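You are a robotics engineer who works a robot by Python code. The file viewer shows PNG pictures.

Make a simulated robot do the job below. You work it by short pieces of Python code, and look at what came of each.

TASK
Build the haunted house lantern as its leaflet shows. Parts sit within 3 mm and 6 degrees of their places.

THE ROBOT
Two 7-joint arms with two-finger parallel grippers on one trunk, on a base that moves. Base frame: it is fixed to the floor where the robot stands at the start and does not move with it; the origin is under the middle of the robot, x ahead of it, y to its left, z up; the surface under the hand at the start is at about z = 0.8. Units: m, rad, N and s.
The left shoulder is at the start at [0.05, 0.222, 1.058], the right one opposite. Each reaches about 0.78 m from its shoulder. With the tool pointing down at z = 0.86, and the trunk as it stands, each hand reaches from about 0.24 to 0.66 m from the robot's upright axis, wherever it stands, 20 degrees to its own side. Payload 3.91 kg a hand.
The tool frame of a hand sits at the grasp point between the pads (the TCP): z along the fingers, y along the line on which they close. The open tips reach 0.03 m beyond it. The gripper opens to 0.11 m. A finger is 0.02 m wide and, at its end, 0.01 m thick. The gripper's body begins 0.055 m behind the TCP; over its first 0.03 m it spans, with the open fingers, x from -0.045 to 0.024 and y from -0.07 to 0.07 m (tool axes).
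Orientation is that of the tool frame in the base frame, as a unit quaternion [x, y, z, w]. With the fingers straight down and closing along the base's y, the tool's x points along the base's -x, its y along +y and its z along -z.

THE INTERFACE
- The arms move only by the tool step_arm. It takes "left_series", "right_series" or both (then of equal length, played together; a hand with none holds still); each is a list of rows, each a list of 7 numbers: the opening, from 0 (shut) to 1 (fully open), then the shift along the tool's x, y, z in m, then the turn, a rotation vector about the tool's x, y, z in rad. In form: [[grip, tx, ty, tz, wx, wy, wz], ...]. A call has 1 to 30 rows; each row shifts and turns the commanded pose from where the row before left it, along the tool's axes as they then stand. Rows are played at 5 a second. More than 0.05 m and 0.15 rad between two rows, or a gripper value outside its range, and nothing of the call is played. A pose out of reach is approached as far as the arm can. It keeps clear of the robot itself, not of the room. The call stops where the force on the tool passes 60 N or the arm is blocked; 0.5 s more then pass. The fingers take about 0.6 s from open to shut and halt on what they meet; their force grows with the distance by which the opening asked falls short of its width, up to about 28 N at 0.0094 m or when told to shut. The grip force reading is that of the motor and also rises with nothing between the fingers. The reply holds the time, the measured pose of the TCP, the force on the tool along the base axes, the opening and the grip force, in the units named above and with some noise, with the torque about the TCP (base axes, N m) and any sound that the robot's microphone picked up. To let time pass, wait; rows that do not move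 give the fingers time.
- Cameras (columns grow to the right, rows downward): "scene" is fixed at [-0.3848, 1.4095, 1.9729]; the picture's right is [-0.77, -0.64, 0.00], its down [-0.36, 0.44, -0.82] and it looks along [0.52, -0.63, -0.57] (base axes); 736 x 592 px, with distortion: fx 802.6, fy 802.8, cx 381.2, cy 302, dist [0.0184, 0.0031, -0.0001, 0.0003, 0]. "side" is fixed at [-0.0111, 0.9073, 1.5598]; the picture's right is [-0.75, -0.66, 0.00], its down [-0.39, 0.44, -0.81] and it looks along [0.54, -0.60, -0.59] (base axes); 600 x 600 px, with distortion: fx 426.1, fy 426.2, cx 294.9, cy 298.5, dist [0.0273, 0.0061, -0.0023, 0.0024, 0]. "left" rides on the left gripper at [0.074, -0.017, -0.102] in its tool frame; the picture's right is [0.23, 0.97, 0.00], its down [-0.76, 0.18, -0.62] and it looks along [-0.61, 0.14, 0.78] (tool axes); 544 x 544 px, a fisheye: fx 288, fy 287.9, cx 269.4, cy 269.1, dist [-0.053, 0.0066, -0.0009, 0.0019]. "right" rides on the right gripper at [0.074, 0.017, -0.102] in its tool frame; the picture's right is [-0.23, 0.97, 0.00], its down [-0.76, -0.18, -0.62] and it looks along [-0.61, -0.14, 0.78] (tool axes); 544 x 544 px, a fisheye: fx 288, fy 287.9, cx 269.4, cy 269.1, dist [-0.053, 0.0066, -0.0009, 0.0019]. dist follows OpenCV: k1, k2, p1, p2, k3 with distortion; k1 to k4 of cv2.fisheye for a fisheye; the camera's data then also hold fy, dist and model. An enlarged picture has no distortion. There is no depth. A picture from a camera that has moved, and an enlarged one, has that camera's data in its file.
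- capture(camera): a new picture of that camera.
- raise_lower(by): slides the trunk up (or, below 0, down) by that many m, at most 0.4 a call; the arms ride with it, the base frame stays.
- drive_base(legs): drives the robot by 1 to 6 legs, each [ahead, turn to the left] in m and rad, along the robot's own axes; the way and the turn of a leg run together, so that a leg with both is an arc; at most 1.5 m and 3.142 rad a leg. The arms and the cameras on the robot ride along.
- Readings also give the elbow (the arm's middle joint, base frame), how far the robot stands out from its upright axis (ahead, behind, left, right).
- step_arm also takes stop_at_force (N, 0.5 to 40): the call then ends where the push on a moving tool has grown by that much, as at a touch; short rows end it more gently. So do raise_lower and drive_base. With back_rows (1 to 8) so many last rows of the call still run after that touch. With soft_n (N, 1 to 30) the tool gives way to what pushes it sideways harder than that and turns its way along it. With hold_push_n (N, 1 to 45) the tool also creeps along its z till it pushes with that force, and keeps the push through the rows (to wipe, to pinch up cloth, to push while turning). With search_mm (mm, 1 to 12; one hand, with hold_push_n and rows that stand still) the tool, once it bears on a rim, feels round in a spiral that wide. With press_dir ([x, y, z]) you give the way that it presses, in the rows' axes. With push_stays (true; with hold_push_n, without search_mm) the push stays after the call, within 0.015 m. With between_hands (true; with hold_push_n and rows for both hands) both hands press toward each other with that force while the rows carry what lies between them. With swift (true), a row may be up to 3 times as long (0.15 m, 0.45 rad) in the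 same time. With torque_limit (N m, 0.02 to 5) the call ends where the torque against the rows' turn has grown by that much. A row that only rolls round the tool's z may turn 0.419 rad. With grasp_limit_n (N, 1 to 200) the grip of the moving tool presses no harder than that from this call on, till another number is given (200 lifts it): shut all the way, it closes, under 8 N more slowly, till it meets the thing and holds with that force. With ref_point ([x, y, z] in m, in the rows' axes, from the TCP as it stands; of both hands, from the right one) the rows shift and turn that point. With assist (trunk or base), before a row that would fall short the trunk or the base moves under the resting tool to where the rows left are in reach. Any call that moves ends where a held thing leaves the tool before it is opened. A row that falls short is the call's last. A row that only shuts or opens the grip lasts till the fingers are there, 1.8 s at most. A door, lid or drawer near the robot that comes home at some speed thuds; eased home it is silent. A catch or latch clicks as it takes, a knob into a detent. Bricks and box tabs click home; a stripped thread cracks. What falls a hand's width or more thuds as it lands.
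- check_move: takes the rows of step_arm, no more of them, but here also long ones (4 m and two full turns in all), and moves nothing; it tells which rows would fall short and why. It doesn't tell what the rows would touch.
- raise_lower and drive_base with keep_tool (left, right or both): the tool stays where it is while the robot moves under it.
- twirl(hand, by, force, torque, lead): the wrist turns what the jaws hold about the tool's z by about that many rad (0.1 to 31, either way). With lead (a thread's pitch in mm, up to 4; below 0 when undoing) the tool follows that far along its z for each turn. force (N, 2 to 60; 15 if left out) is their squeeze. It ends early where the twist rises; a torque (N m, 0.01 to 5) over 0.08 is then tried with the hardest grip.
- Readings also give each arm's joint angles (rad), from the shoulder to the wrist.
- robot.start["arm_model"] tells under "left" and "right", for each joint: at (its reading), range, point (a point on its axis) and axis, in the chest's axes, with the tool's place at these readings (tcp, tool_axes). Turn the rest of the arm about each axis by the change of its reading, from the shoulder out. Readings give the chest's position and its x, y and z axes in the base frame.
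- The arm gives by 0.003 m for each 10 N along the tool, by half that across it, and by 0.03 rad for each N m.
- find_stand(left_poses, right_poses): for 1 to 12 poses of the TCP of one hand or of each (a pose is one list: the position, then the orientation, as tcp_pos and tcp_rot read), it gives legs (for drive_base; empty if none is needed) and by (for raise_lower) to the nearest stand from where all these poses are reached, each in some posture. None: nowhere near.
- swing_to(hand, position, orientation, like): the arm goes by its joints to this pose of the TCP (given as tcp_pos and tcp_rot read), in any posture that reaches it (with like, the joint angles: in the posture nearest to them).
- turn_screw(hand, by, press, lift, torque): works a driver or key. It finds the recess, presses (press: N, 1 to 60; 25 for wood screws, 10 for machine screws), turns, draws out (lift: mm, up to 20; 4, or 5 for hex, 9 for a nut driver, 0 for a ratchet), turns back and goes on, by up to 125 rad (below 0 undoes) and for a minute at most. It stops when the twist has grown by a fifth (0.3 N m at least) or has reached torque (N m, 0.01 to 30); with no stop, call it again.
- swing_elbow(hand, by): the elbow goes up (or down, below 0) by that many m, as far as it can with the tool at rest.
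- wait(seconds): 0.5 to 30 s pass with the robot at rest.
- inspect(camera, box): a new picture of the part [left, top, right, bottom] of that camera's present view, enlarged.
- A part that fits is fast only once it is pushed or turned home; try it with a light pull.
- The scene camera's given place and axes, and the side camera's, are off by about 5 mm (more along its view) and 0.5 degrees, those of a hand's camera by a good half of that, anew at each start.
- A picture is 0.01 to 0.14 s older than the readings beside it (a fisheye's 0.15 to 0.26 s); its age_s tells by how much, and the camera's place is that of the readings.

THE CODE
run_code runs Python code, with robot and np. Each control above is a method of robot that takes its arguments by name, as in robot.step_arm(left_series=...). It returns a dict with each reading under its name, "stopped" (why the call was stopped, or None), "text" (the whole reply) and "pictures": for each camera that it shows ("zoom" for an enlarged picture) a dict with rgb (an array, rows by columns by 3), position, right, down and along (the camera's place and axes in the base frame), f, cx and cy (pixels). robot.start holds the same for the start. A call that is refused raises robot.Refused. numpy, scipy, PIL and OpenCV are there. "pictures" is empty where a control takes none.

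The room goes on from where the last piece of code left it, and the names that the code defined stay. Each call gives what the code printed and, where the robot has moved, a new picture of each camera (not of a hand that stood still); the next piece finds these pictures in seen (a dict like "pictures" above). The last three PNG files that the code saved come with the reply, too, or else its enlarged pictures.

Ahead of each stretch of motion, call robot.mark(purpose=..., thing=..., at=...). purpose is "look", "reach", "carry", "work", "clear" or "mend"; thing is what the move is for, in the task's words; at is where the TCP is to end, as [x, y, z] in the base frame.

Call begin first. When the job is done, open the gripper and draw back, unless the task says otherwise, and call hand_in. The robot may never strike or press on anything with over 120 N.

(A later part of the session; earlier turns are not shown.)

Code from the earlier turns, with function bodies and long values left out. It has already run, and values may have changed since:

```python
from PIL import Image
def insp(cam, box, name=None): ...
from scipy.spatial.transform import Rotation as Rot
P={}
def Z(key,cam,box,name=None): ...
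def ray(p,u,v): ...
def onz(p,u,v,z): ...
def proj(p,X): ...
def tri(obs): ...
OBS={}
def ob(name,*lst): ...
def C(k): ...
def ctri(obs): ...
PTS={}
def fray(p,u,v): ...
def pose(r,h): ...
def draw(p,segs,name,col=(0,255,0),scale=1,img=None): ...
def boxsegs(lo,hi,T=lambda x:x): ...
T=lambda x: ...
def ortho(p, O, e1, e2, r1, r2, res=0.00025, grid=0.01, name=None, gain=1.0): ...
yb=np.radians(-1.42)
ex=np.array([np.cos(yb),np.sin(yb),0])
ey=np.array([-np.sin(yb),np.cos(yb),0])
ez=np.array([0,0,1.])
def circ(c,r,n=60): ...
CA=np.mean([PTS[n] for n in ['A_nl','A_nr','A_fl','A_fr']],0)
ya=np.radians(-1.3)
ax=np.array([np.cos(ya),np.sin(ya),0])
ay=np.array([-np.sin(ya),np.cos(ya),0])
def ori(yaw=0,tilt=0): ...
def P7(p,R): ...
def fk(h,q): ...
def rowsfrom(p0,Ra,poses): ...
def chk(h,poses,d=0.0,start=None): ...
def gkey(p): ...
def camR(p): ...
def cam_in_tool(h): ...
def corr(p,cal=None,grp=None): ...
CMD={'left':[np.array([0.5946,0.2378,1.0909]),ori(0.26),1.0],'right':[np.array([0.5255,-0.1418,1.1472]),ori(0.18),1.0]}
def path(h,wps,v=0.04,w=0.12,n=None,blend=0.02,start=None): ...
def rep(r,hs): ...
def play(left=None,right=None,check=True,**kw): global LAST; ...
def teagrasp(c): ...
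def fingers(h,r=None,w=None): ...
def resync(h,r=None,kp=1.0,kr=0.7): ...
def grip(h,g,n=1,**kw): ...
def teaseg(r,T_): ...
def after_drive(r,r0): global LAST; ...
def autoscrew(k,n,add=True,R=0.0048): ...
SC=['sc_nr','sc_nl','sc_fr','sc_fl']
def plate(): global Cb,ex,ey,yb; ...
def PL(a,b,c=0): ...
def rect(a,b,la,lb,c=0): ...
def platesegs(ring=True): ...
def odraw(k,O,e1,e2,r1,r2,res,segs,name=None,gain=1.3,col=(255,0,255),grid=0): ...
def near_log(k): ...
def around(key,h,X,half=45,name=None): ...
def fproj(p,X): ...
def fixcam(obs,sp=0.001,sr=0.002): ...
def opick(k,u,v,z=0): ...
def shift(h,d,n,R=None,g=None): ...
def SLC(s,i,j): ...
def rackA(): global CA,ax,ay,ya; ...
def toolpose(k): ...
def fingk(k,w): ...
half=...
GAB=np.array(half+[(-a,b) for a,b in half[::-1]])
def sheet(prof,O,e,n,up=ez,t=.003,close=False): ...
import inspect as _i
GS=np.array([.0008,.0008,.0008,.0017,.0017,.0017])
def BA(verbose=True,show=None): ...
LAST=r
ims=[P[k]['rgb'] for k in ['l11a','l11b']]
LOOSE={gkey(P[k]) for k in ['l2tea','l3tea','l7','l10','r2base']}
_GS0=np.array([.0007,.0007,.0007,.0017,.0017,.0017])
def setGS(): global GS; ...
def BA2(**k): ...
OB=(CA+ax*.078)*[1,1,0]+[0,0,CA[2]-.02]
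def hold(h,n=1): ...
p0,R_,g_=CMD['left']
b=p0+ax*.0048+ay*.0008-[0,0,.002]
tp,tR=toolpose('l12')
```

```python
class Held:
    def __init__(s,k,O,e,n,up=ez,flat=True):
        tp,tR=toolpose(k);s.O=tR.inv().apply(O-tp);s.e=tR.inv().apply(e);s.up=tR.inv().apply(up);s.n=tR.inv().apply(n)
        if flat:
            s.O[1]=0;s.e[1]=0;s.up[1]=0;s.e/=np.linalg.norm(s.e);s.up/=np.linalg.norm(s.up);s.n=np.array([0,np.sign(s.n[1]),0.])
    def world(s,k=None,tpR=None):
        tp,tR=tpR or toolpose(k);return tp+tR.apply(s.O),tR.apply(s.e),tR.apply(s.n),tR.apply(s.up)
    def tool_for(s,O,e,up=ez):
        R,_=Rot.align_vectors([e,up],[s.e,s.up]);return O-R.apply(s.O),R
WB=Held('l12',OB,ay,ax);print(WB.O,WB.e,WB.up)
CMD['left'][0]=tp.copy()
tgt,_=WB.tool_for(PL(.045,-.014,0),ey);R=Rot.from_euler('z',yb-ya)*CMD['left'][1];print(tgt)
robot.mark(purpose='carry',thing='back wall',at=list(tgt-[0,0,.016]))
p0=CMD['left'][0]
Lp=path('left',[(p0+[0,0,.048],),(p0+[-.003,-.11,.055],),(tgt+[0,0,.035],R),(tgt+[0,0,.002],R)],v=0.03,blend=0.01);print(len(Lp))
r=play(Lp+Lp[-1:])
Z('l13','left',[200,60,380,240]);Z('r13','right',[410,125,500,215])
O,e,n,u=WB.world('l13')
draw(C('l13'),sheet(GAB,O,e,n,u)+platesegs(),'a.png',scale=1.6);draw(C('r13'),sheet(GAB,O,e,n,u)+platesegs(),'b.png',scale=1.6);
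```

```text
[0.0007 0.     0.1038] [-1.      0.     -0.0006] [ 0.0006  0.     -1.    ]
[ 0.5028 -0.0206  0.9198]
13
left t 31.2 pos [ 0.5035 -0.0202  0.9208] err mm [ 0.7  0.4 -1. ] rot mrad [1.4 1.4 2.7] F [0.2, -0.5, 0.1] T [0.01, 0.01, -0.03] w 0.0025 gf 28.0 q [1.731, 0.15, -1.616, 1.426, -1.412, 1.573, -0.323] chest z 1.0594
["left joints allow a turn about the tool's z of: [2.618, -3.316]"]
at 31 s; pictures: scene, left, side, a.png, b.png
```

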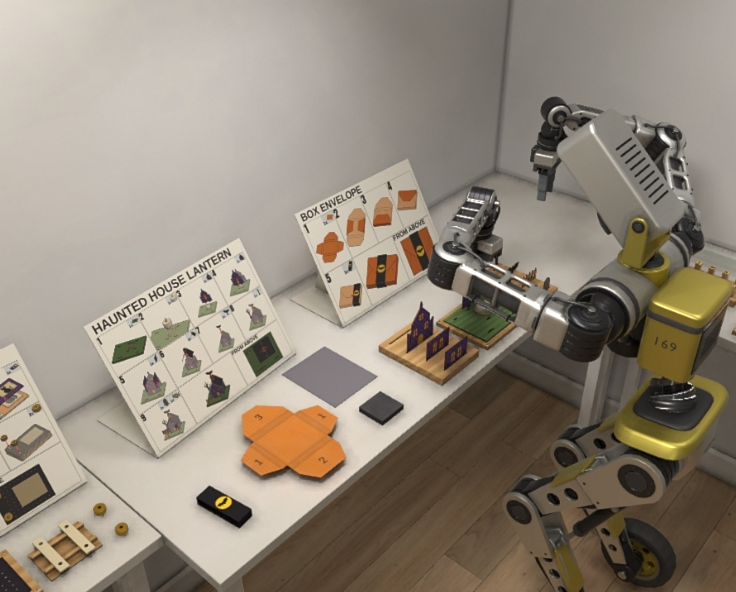

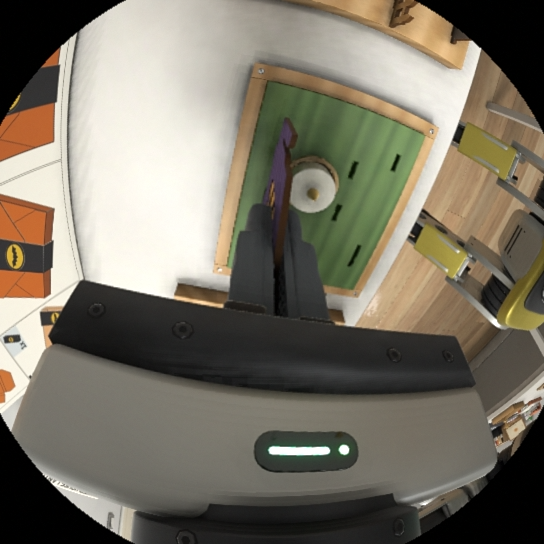

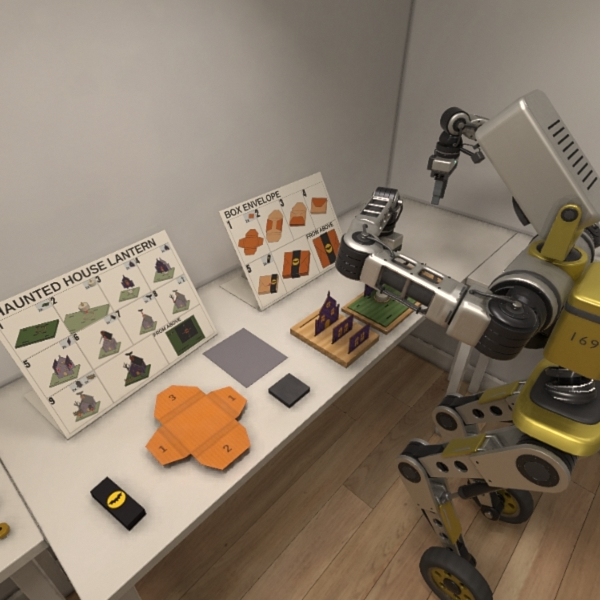

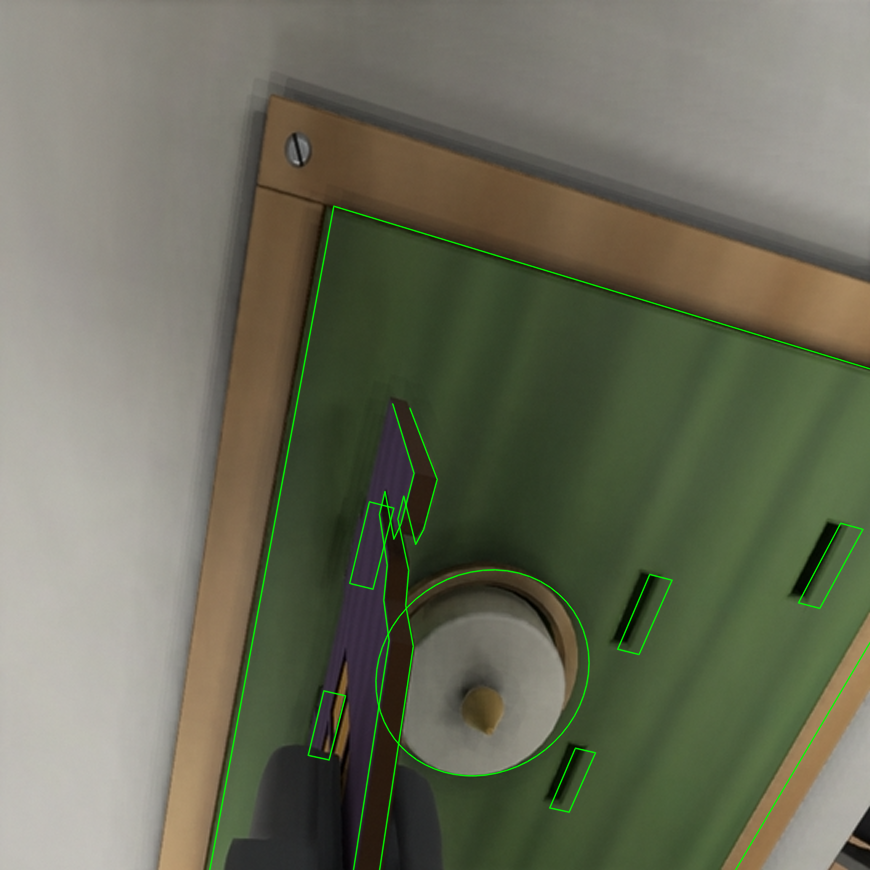

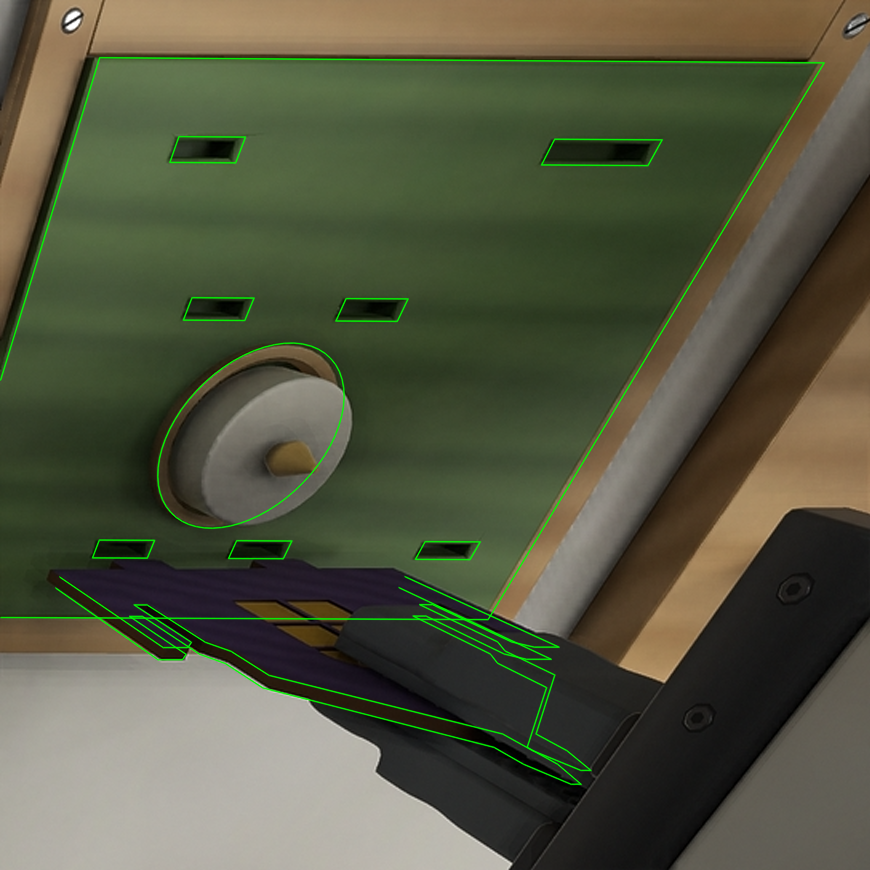

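```python
from scipy import ndimage as ndi
def findscrew(k,n,R=0.009):
    p=C(k);X=PTS[n];uv=proj(p,X)[0];H,W=p['rgb'].shape[:2]
    if not(8<uv[0]<W-8 and 8<uv[1]<H-8) or (X-p['position'])@p['along']<0: return None
    im=ndi.gaussian_filter(ortho(p,X,[1,0,0],[0,1,0],(-R,R),(-R,R),0.0001,grid=0).astype(float),(1,1,0))
    s=(im[...,0]-im[...,2])/(im.sum(2)/3+10);wood=(s>0.3)&(im[...,0]>im[...,1]*1.1)
    if wood.sum()<3000: return None
    bg=np.median(s[wood]);m=ndi.binary_fill_holes(ndi.binary_closing(s<bg*0.62,iterations=2));lab,nn=ndi.label(m);best=None
    for i in range(1,nn+1):
        yy,xx=np.nonzero(lab==i);A=len(xx)*1e-2
        if not 7<A<24: continue
        ev=np.linalg.eigvalsh(np.cov(xx,yy));a=xx.mean()*1e-4-R;b=R-yy.mean()*1e-4
        if ev[1]/ev[0]<1.7 and np.hypot(a,b)<0.0055 and wood[ndi.binary_dilation(lab==i,iterations=8)&~ndi.binary_dilation(lab==i,iterations=4)].mean()>0.7: best=X+[a,b,0]
    return None if best is None else tuple(proj(p,best)[0])
NS=[0]
def tie(h,extra=[],toBA=False,sp=0.0015,sr=0.002):
    p=dict(robot.capture(camera=h)['pictures'][h]);obs=[]
    for n in SC:
        uv=fproj(p,PTS[n]);w=PTS[n]-p['position']
        if w@p['along']<=0 or not(10<uv[0]<534 and 10<uv[1]<534): continue
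        NS[0]+=1;k='t%d'%NS[0];half=max(22,int(288*0.016/np.linalg.norm(w)))
        Z(k,h,[int(round(v)) for v in [max(0,uv[0]-half),max(0,uv[1]-half),min(544,uv[0]+half),min(544,uv[1]+half)]])
        f=findscrew(k,n)
        if f: 
            obs.append((k,PTS[n])+f)
            if toBA: ob(n,(k,)+f)
        print(n,'ok' if f else 'no',end='; ')
    if obs+extra: fixcam(obs+extra,sp,sr)
    return obs
o=tie('left',toBA=True);o=tie('right')
O,e,n,u=WB.world('l13');print('wall O rel',np.round([(O-PL(.045,-.014))@v*1000 for v in(ex,ey,ez)],2),'e',e@ex,e@ez,'up',u@ex,u@ey)
draw(C('l13'),sheet(GAB,O,e,n,u)+platesegs(),'a.png',scale=1.6)
odraw('r13',O-n*.0015,-e,u,(-.06,.06),(-.02,.08),0.00015,[sheet(GAB,O,e,n,u)[1]]+platesegs(False),'b.png',gain=1.8,grid=0.01)
Z('s13','scene',[450,285,520,340],'c.png')
```

```text
sc_nr ok; sc_nl ok; sc_fr ok; sc_fl ok; fix [-0.8 -0.6  3.9 -0.7  1.6 -1.4] res mm [0.15 0.08 0.05 0.08]
sc_nr ok; sc_nl ok; sc_fr ok; sc_fl no; fix [ 0.1  0.6 -0.1  0.7  0.2 -0.6] res mm [0.03 0.05 0.06]
wall O rel [ 1.71 -0.76  5.16] e -0.004686856369044494 0.0009645230150601582 up 0.0020997038035312945 -0.0009489025055220753
at 31 s; pictures: a.png, b.png, c.png
```

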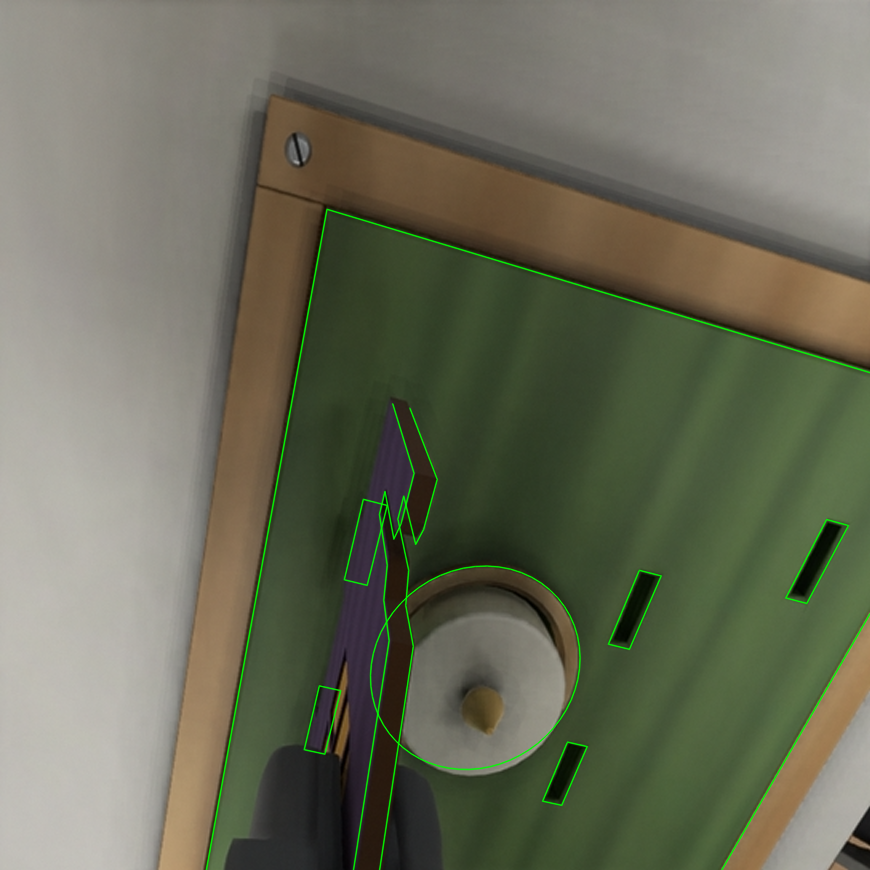

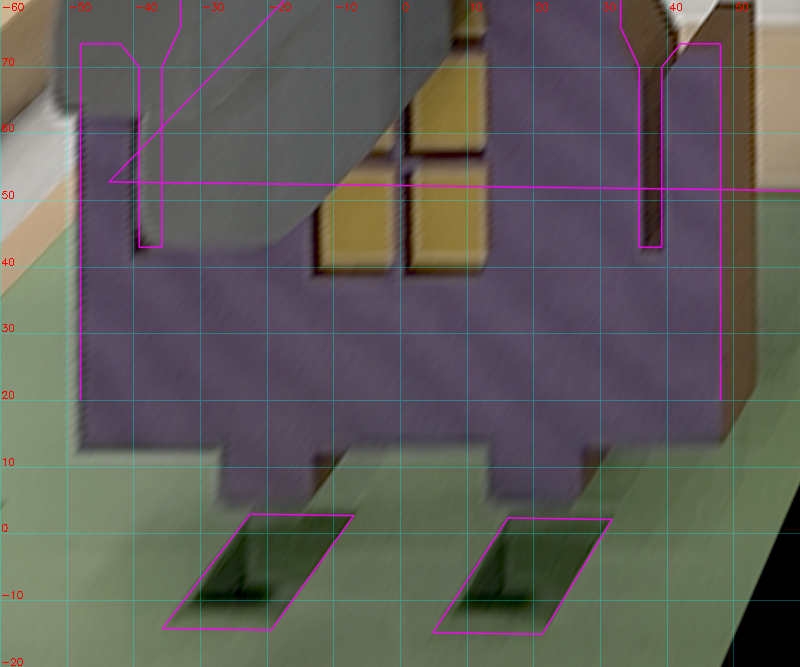

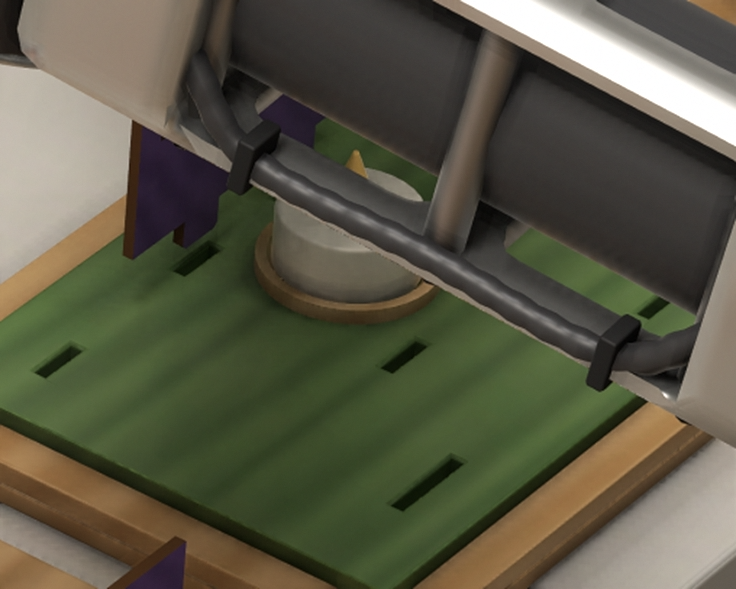

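```python
LOOSE.add(gkey(P['l13']))
half=[(0,.013),(.013,.013),(.013,.0048),(.027,.0048),(.027,.013),(.048,.013)]+half[1:]
GAB=np.array(half+[(-a,b) for a,b in half[::-1]])
def nudge(h,d,rv=(0,0,0),n=2,still=2,**kw):
    R=Rot.from_rotvec(rv)*CMD[h][1];L=shift(h,d,n,R);return play(**{h:L+L[-1:]*still},check=False,**kw)
def relrep(W,k,T,e0=None,n0=None):
    O,e,n,u=W.world(k);e0=ey if e0 is None else e0;n0=np.cross(e0,ez)
    d=np.array([(O-T)@v for v in(ex,ey,ez)]);print('rel mm',np.round(d*1000,2),'yaw mrad',round(-(e@n0)*1000,1),'lean x,y',round(u@ex*1000,1),round(u@ey*1000,1));return O,e,n,u
r=nudge('left',-ex*.0017+ey*.00076-ez*.003,(0,0,-.003))
o=tie('left',toBA=True)
Z('l14','left',[200,60,380,240]);Z('r14','right',[410,125,500,215]);o=tie('right')
O,e,n,u=relrep(WB,'l14',PL(.045,-.014,-.0048))
draw(C('l14'),sheet(GAB,O,e,n,u)+platesegs(),'a.png',scale=1.6)
odraw('r14',O-n*.0015,-e,u,(-.06,.06),(-.02,.08),0.00015,[sheet(GAB,O,e,n,u)[1]]+platesegs(False),'b.png',gain=1.8,grid=0.01);
```

```text
left t 32.2 pos [ 0.5029 -0.0202  0.9177] err mm [ 1.8 -0.4 -1.1] rot mrad [ 2.8 -0.   0.1] F [-0.1, -0.4, -0.6] T [0.02, -0.02, -0.01] w 0.0025 gf 27.8 q [1.726, 0.155, -1.62, 1.435, -1.415, 1.567, -0.328] chest z 1.0594
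["left joints allow a turn about the tool's z of: [2.618, -3.316]"]
sc_nr ok; sc_nl ok; sc_fr ok; sc_fl ok; fix [ 0.8 -1.1  0.2 -0.3  0.4  0.4] res mm [0.08 0.05 0.07 0.06]
sc_nr ok; sc_nl ok; sc_fr ok; sc_fl no; fix [-0.   0.6 -0.2  0.8  0.3 -0.7] res mm [0.04 0.05 0.07]
rel mm [ 0.93 -0.09  2.98] yaw mrad -4.1 lean x,y 1.8 0.6
at 32 s; pictures: scene, left, side, a.png, b.png
```

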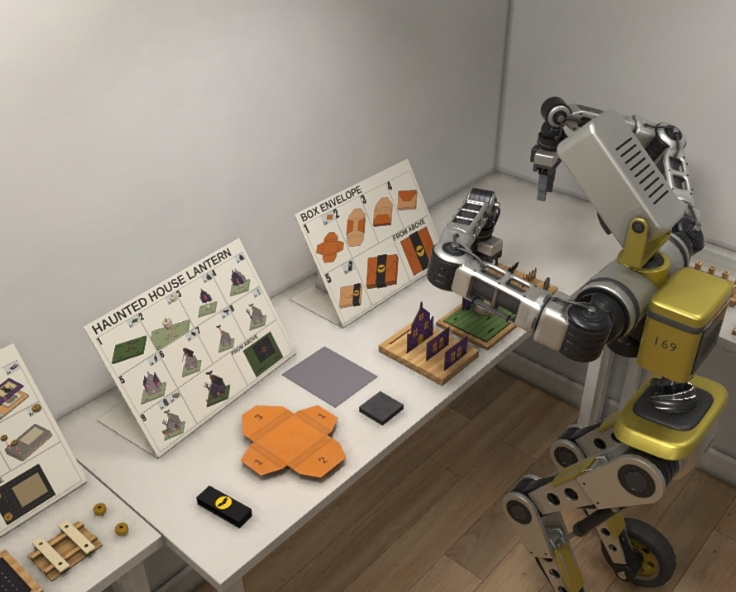

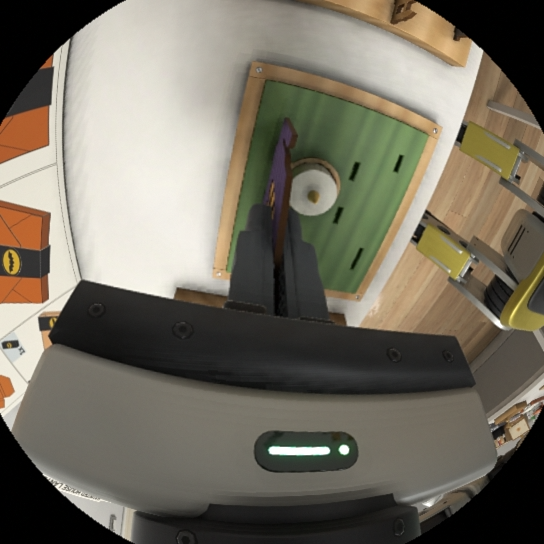

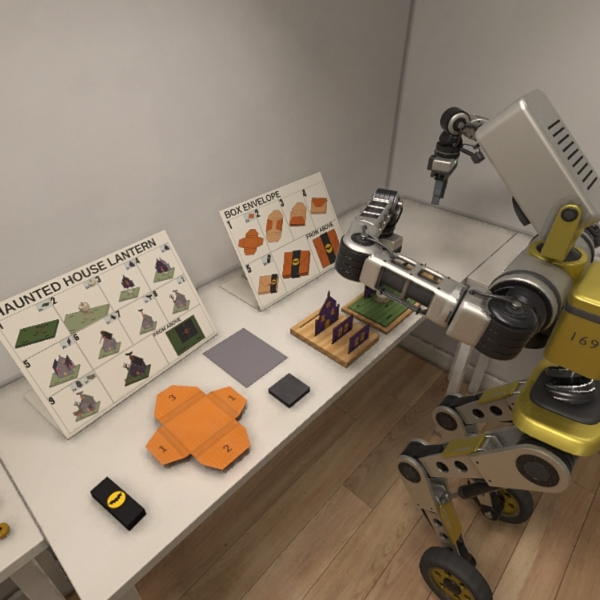

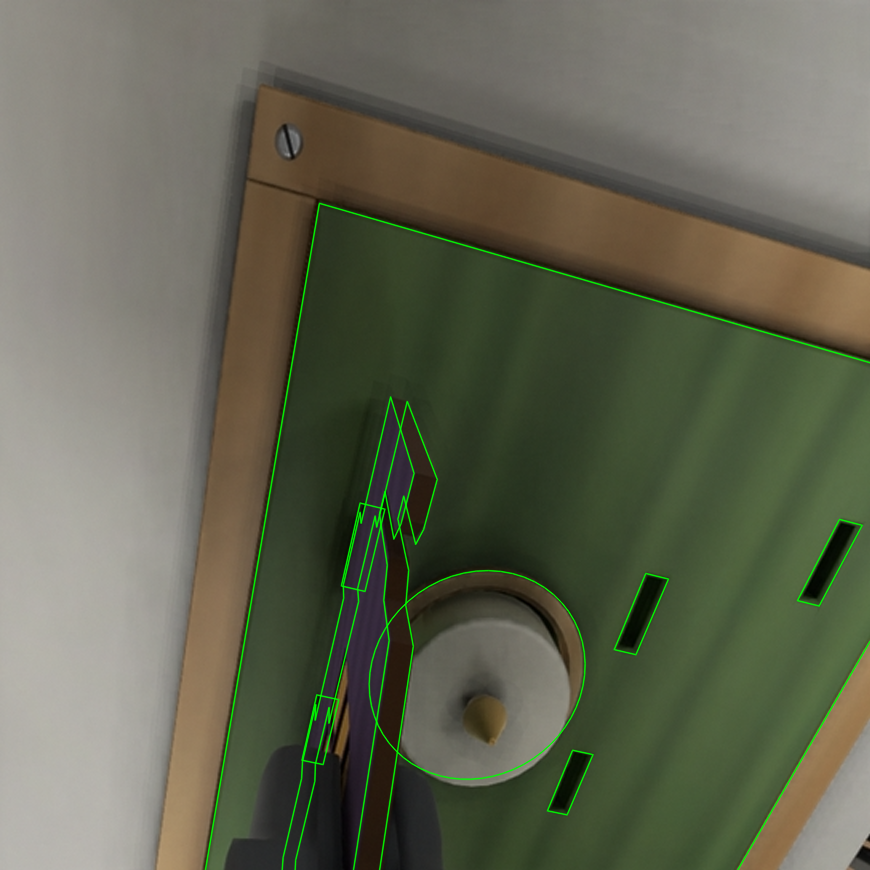

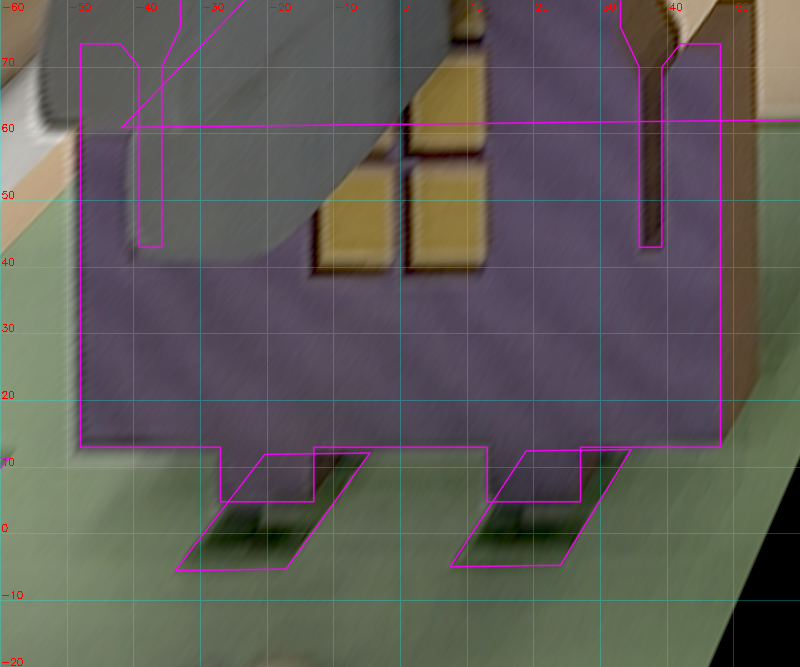

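```python
def descend(h,lat,depths,still=0,**kw):
    p0,R_,g_=CMD[h];b=p0+np.array(lat);L=[(b-ez*z,R_,g_) for z in depths]
    r=play(**{h:L+L[-1:]*still},check=False,**kw)
    if r['stopped']:
        CMD[h][1]=R_;CMD[h][0]=np.r_[b[:2],CMD[h][0][2]]
    return r
z0=LAST['left_tcp_pos'][2]
r=descend('left',-ex*.0009,[.0003,.002,.004,.006,.008,.010,.0115,.0125],stop_at_force=10)
print('sank',z0-r['left_tcp_pos'][2])
o=tie('left')
Z('l15','left',[200,60,380,240]);Z('r15','right',[410,125,500,215]);o=tie('right')
O,e,n,u=relrep(WB,'l15',PL(.045,-.014,-.013))
draw(C('l15'),sheet(GAB,O,e,n,u)+platesegs(),'a.png',scale=1.6)
odraw('r15',O-n*.0015,-e,u,(-.06,.06),(-.02,.08),0.00015,[sheet(GAB,O,e,n,u)[1]],'b.png',gain=1.8,grid=0.01);
```

```text
left t 34.0 pos [ 0.5029 -0.0199  0.9067] err mm [ 2.7 -0.1  0.4] rot mrad [ 2.8 -2.9  0.1] F [0.1, 0.2, 2.2] T [0.01, 0.0, 0.0] w 0.0025 gf 28.7 q [1.709, 0.159, -1.632, 1.445, -1.433, 1.55, -0.321] chest z 1.0594
["left joints allow a turn about the tool's z of: [2.618, -3.316]"]
sank 0.01100000000000001
sc_nr ok; sc_nl ok; sc_fr ok; sc_fl ok; fix [ 0.4  0.4  0.5 -1.7  0.7 -1.5] res mm [0.19 0.09 0.1  0.08]
sc_nr ok; sc_nl ok; sc_fr ok; sc_fl no; fix [-0.1  0.5 -0.2  0.8  0.4 -0.7] res mm [0.04 0.06 0.07]
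rel mm [0.31 0.66 0.9 ] yaw mrad -3.5 lean x,y 1.6 0.2
at 34 s; pictures: scene, left, side, a.png, b.png
```

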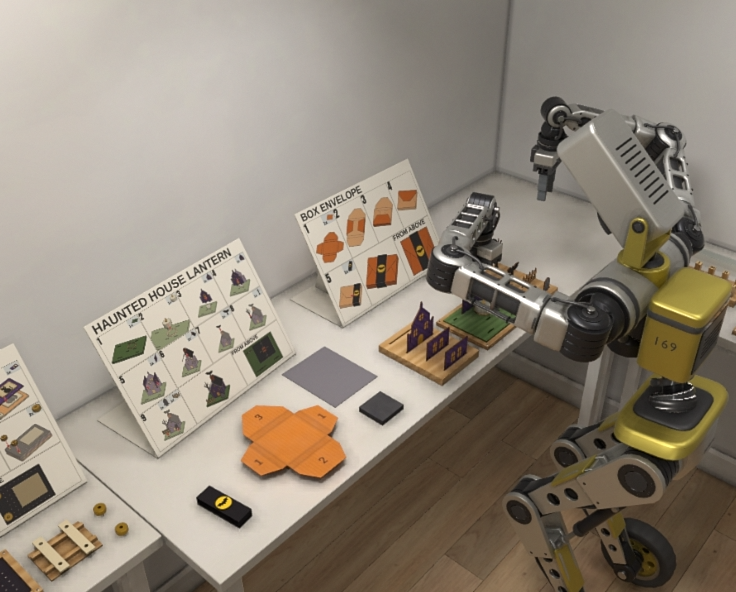

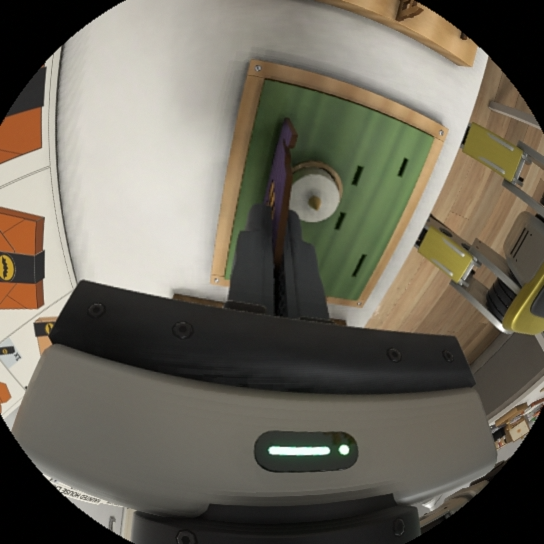

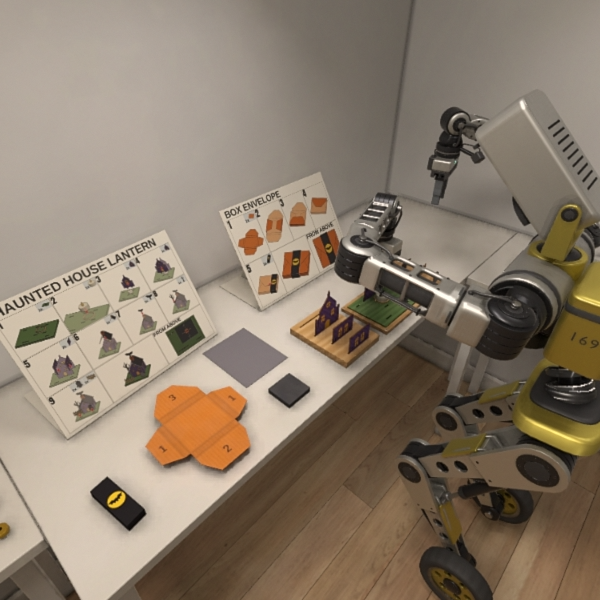

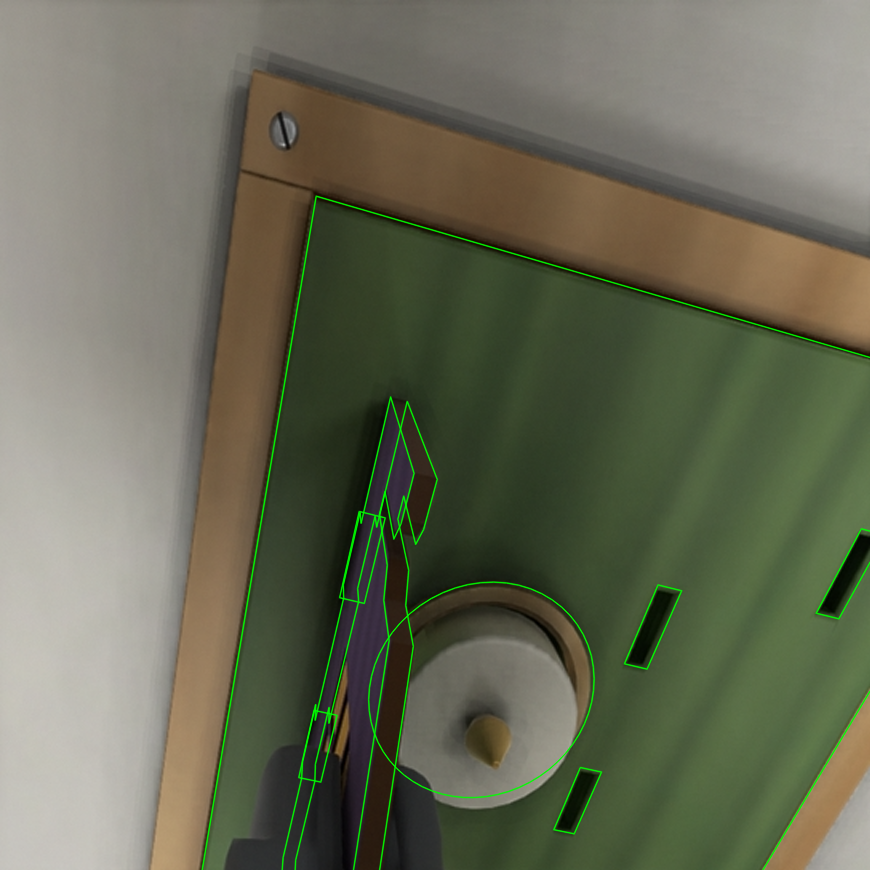

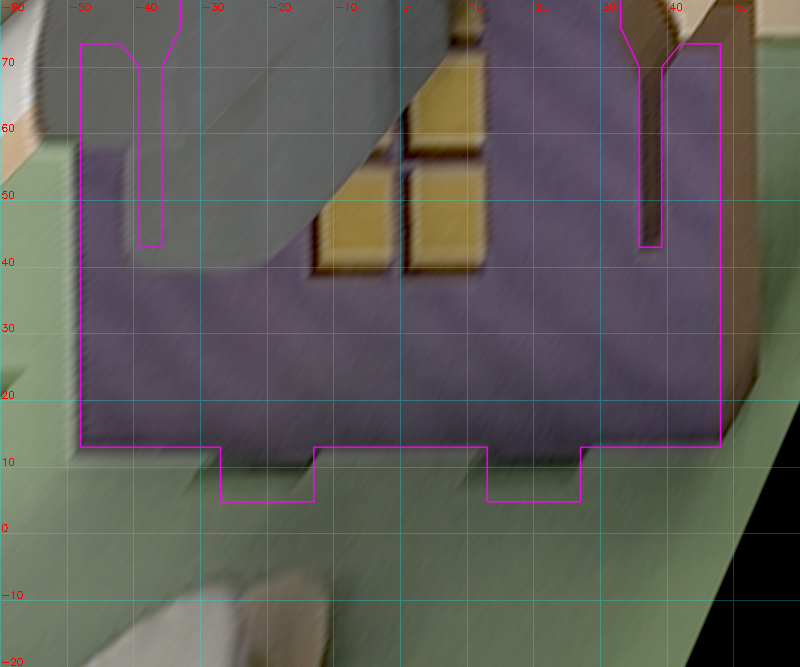

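```python
robot.mark(purpose='work',thing='back wall',at=list(CMD['left'][0]-[0,0,.002]))
z0=LAST['left_tcp_pos'][2]
r=descend('left',[0,0,0],[.001,.002,.003],still=1,stop_at_force=9)
print('sank',z0-r['left_tcp_pos'][2])
o=tie('left');Z('l16','left',[200,60,380,240])
O,e,n,u=relrep(WB,'l16',PL(.045,-.014,-.013))
```

```text
left t 35.0 pos [ 0.5029 -0.0199  0.9066] err mm [ 2.7 -0.1  3.3] rot mrad [ 2.8 -2.9  0.1] F [0.3, 0.4, 8.1] T [0.05, 0.06, -0.04] w 0.0025 gf 28.0 q [1.707, 0.159, -1.632, 1.445, -1.433, 1.55, -0.323] chest z 1.0595
["left joints allow a turn about the tool's z of: [2.618, -3.316]"]
sank 9.999999999998899e-05
sc_nr ok; sc_nl ok; sc_fr ok; sc_fl ok; fix [ 0.5  0.4  0.2 -1.1  0.4 -1.7] res mm [0.12 0.08 0.04 0.05]
rel mm [0.38 0.69 0.5 ] yaw mrad -3.5 lean x,y 0.8 -0.4
at 35 s; pictures: scene, side, 203_zoom.png, 204_zoom.png, 205_zoom.png
```

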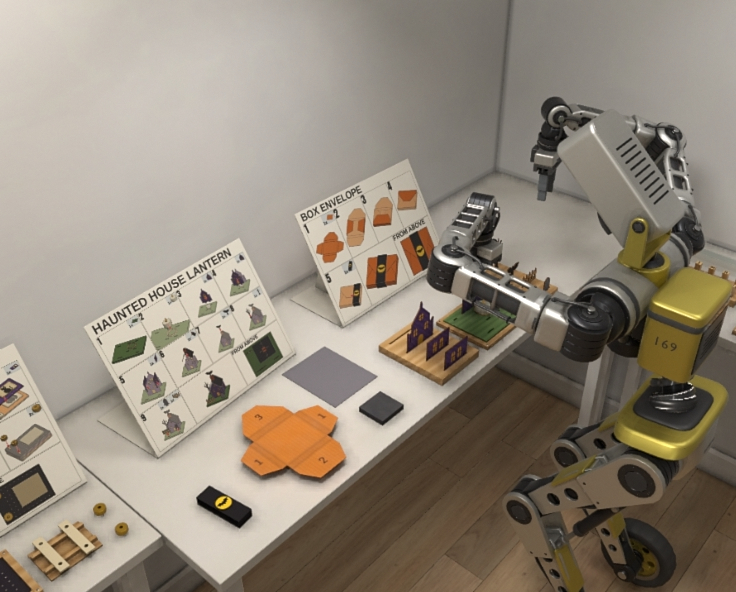

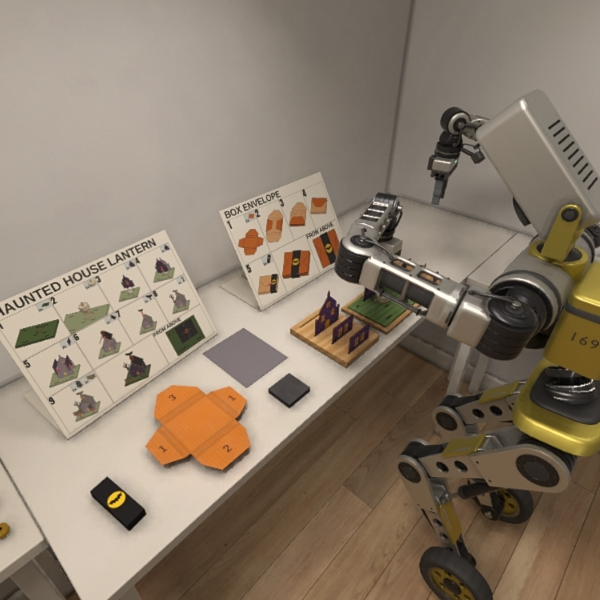

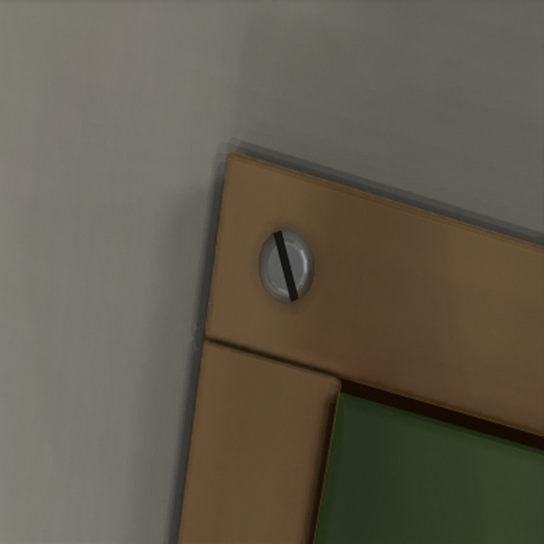

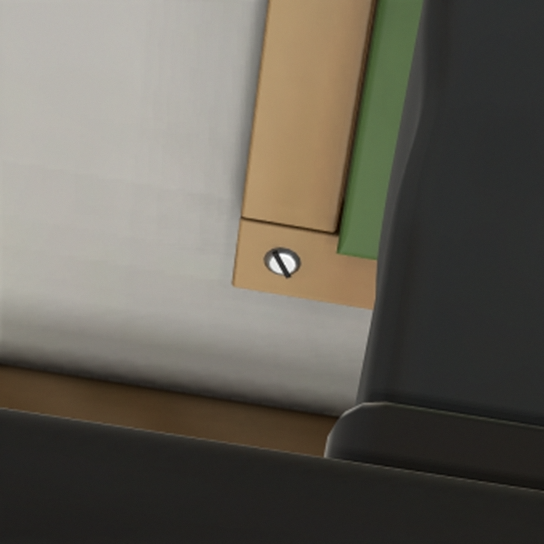

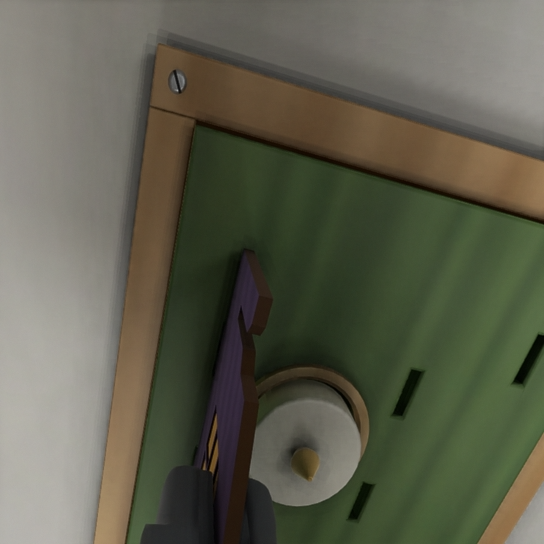

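```python
tp,tR=toolpose('l16');print(tp,CMD['left'][0],(tR*CMD['left'][1].inv()).as_rotvec())
CMD['left'][0]=tp-[0.0015,0,0.0025]
robot.mark(purpose='clear',thing='back wall',at=list(tp))
p0,R_,_=CMD['left'];r=play([(p0+[0.0005,0,.002],R_,0.0),(p0+[0.001,0,.002],R_,0.27),(p0+[0.001,0,.002],R_,0.27)],check=False)
OF=(CA+ax*.026)*[1,1,0]+[0,0,CA[2]-.02];gF=OF+[0,0,.1045];R=ori(90+np.degrees(ya)-0.1)
robot.mark(purpose='reach',thing='front wall',at=list(gF))
Lp=path('left',[((p0+gF)/2+[0,0,.008],),(gF,R)],v=0.035)
r=play(Lp+Lp[-1:]*2)
o=tie('left',toBA=True);Z('l17','left',[165,70,385,320])
draw(C('l17'),fingk('l17',.0306)+sheet(GAB[5:-5],OF,ay,ax)+[[PTS[n]] for n in['A_fr','A_fl','finF']],'a.png',scale=1.8)
tp,tR=toolpose('l17');print(tp,(tp-OF)@ax,(tp-OF)@ay,(tR*ori(90+np.degrees(ya)).inv()).as_rotvec())
```

```text
[ 0.5033 -0.02    0.9073] [ 0.5002 -0.0198  0.9033] [-0.0002  0.0008 -0.0008]
left t 35.9 pos [ 0.504  -0.0192  0.9042] err mm [ 1.2  0.8 -2.6] rot mrad [ 2.8 -2.9  0.1] F [0.5, 0.4, 0.2] T [0.0, -0.04, 0.0] w 0.0297 gf 0.1 q [1.705, 0.157, -1.634, 1.442, -1.436, 1.546, -0.323] chest z 1.0594
["left joints allow a turn about the tool's z of: [2.618, -3.316]"]
left t 38.2 pos [0.5071 0.1929 0.9011] err mm [-2.   0.2 -3.6] rot mrad [-4.3 -4.2  4.9] F [-0.3, -0.6, -0.7] T [0.03, 0.01, 0.03] w 0.0297 gf 0.0 q [1.695, 0.787, -1.646, 1.766, -1.485, 1.56, -0.62] chest z 1.0642
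["left joints allow a turn about the tool's z of: [2.269, -3.665]"]
sc_nl ok; sc_fl ok; fix [ 1.  -0.7  1.2 -0.3 -0.1 -0.3] res mm [0.04 0.06]
[0.5081 0.1913 0.9019] -0.0009880169607930673 -0.0014428788324253538 [-0.0034 -0.0036  0.0031]
at 38 s; pictures: scene, left, side, a.png
```

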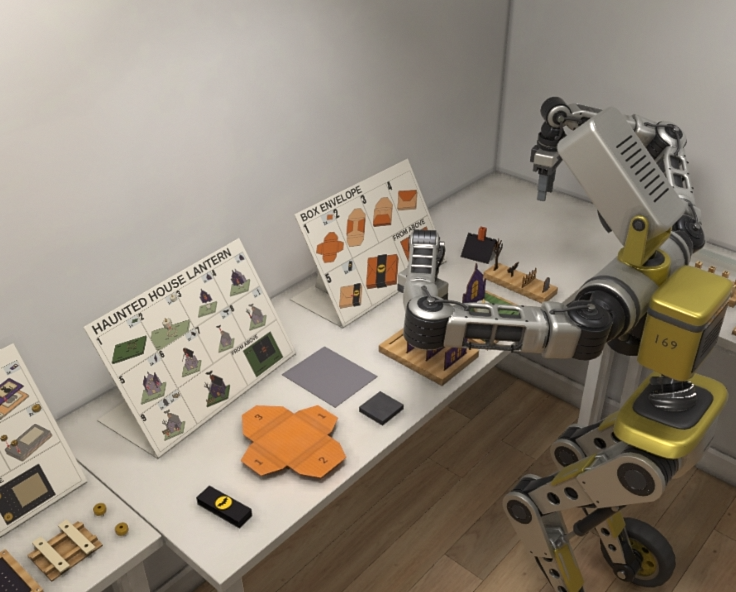

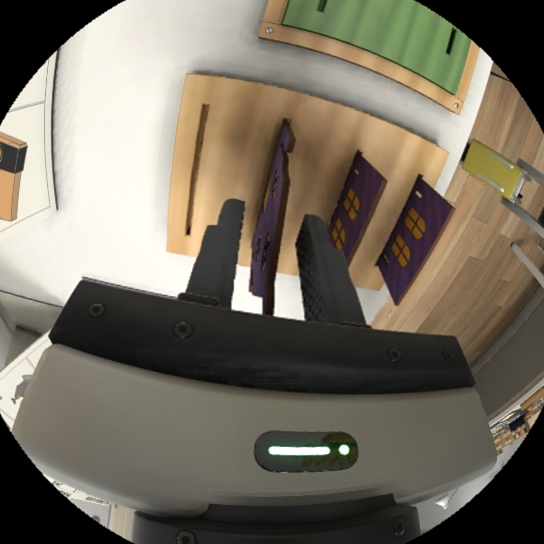

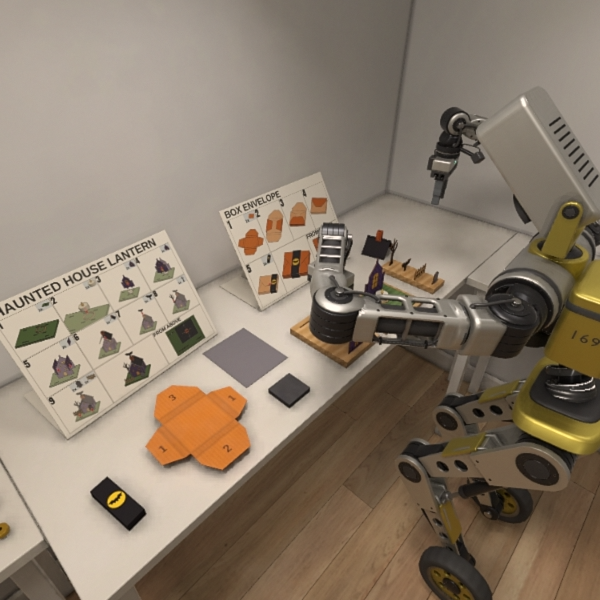

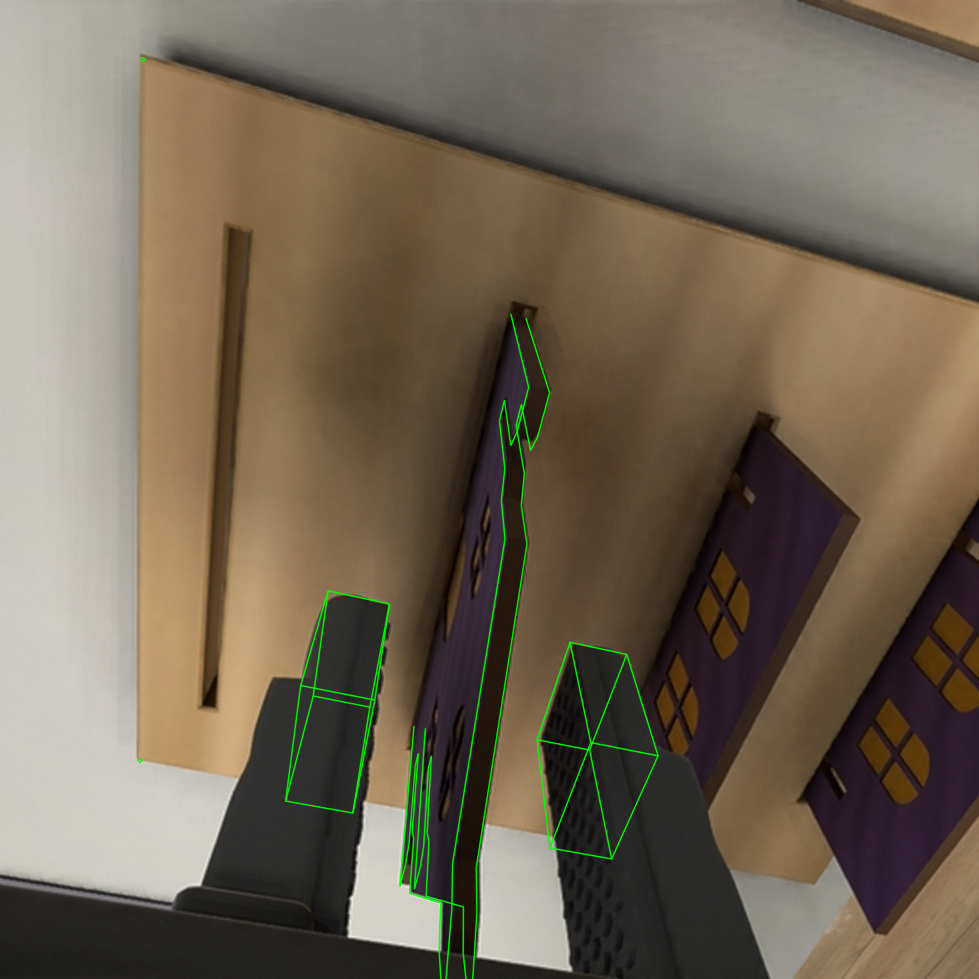

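```python
CMD['left'][0]=tp.copy()
p0,R_,g_=CMD['left'];b=p0+ax*.0011+ay*.0005
r=play([(b,R_,.2),(b,R_,.12)],check=False)
r=grip('left',0.0)
o=tie('left');Z('l18','left',[165,70,385,320])
draw(C('l18'),fingk('l18',.003)+sheet(GAB[5:-5],OF,ay,ax)+[[PTS[n]] for n in['A_fr','A_fl','finF']],'c.png',scale=1.5)
tp,tR=toolpose('l18');print(tp,(tp-OF)@ax,(tp-OF)@ay,(tR*ori(90+np.degrees(ya)).inv()).as_rotvec())
WF=Held('l18',OF,ay,ax);print(WF.O,WF.e,WF.up)
if 0.0015<r['left_gripper_width']<0.004:
    CMD['left'][0]=tp.copy()
    tgt,_=WF.tool_for(PL(-.015,-.014,-.0048),ey);R=ori(90+np.degrees(yb)-0.05)
    robot.mark(purpose='carry',thing='front wall',at=list(tgt-[0,0,.008]))
    p0=CMD['left'][0]
    Lp=path('left',[(p0+[0,0,.09],),(np.r_[.45,.085,p0[2]+.09],R),(tgt+[0,0,.06],R),(tgt+[0,0,.008],R)],v=0.035,blend=0.012);print(len(Lp))
    r=play(Lp+Lp[-1:]*2)
    o=tie('left',toBA=True);Z('l19','left',[200,60,380,240]);Z('r19','right',[410,105,500,195]);o=tie('right')
    O,e,n,u=relrep(WF,'l19',PL(-.015,-.014,-.0048))
    draw(C('l19'),sheet(GAB,O,e,n,u)+platesegs(),'a.png',scale=1.6)
    odraw('r19',O-n*.0015,-e,u,(-.06,.06),(-.02,.08),0.00015,[sheet(GAB,O,e,n,u)[1]]+platesegs(False),'b.png',gain=1.8,grid=0.01);
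```

```text
left t 38.7 pos [0.5094 0.1929 0.9021] err mm [0.2 1.1 0.2] rot mrad [-2.9 -2.8  4.9] F [0.1, -0.4, 0.0] T [0.01, 0.01, 0.03] w 0.0134 gf 0.1 q [1.695, 0.787, -1.646, 1.759, -1.485, 1.562, -0.627] chest z 1.0642
["left joints allow a turn about the tool's z of: [2.269, -3.665]"]
left t 39.3 pos [0.5092 0.193  0.902 ] err mm [0.  1.2 0.1] rot mrad [-4.3 -1.4  4.9] F [-0.5, 1.1, 0.1] T [0.0, 0.09, -0.06] w 0.0027 gf 27.9 q [1.693, 0.787, -1.646, 1.758, -1.484, 1.562, -0.628] chest z 1.0642
["left joints allow a turn about the tool's z of: [2.269, -3.665]"]
sc_nl ok; sc_fl ok; fix [-0.6 -1.1  1.4 -0.4  0.2 -0.6] res mm [0.04 0.06]
[0.5093 0.1929 0.9026] 0.0002266996456409058 0.00016781635418716353 [-0.0026 -0.0012  0.0013]
[-0.0001  0.      0.1024] [-1.      0.     -0.0026] [ 0.0026  0.     -1.    ]
13
left t 42.4 pos [ 0.4428 -0.0198  0.9226] err mm [-0.  -0.1  1. ] rot mrad [-4.3 -4.2  6.7] F [0.4, -0.3, -0.1] T [0.01, 0.01, 0.03] w 0.0027 gf 28.2 q [1.773, 0.209, -1.621, 1.695, -1.381, 1.534, -0.119] chest z 1.0588
["left joints allow a turn about the tool's z of: [2.793, -3.84]"]
sc_nr ok; sc_nl no; sc_fr ok; sc_fl ok; fix [-1.1  0.5  1.1 -1.1  0.6  0.2] res mm [0.12 0.13 0.09]
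sc_nr ok; sc_nl ok; sc_fr ok; sc_fl no; fix [ 0.1 -0.1 -1.2 -0.3  0.2  0.5] res mm [0.1  0.05 0.06]
rel mm [ 1.39 -0.81  9.6 ] yaw mrad 4.1 lean x,y -2.9 0.6
at 42 s; pictures: scene, left, side, c.png, a.png, b.png
```

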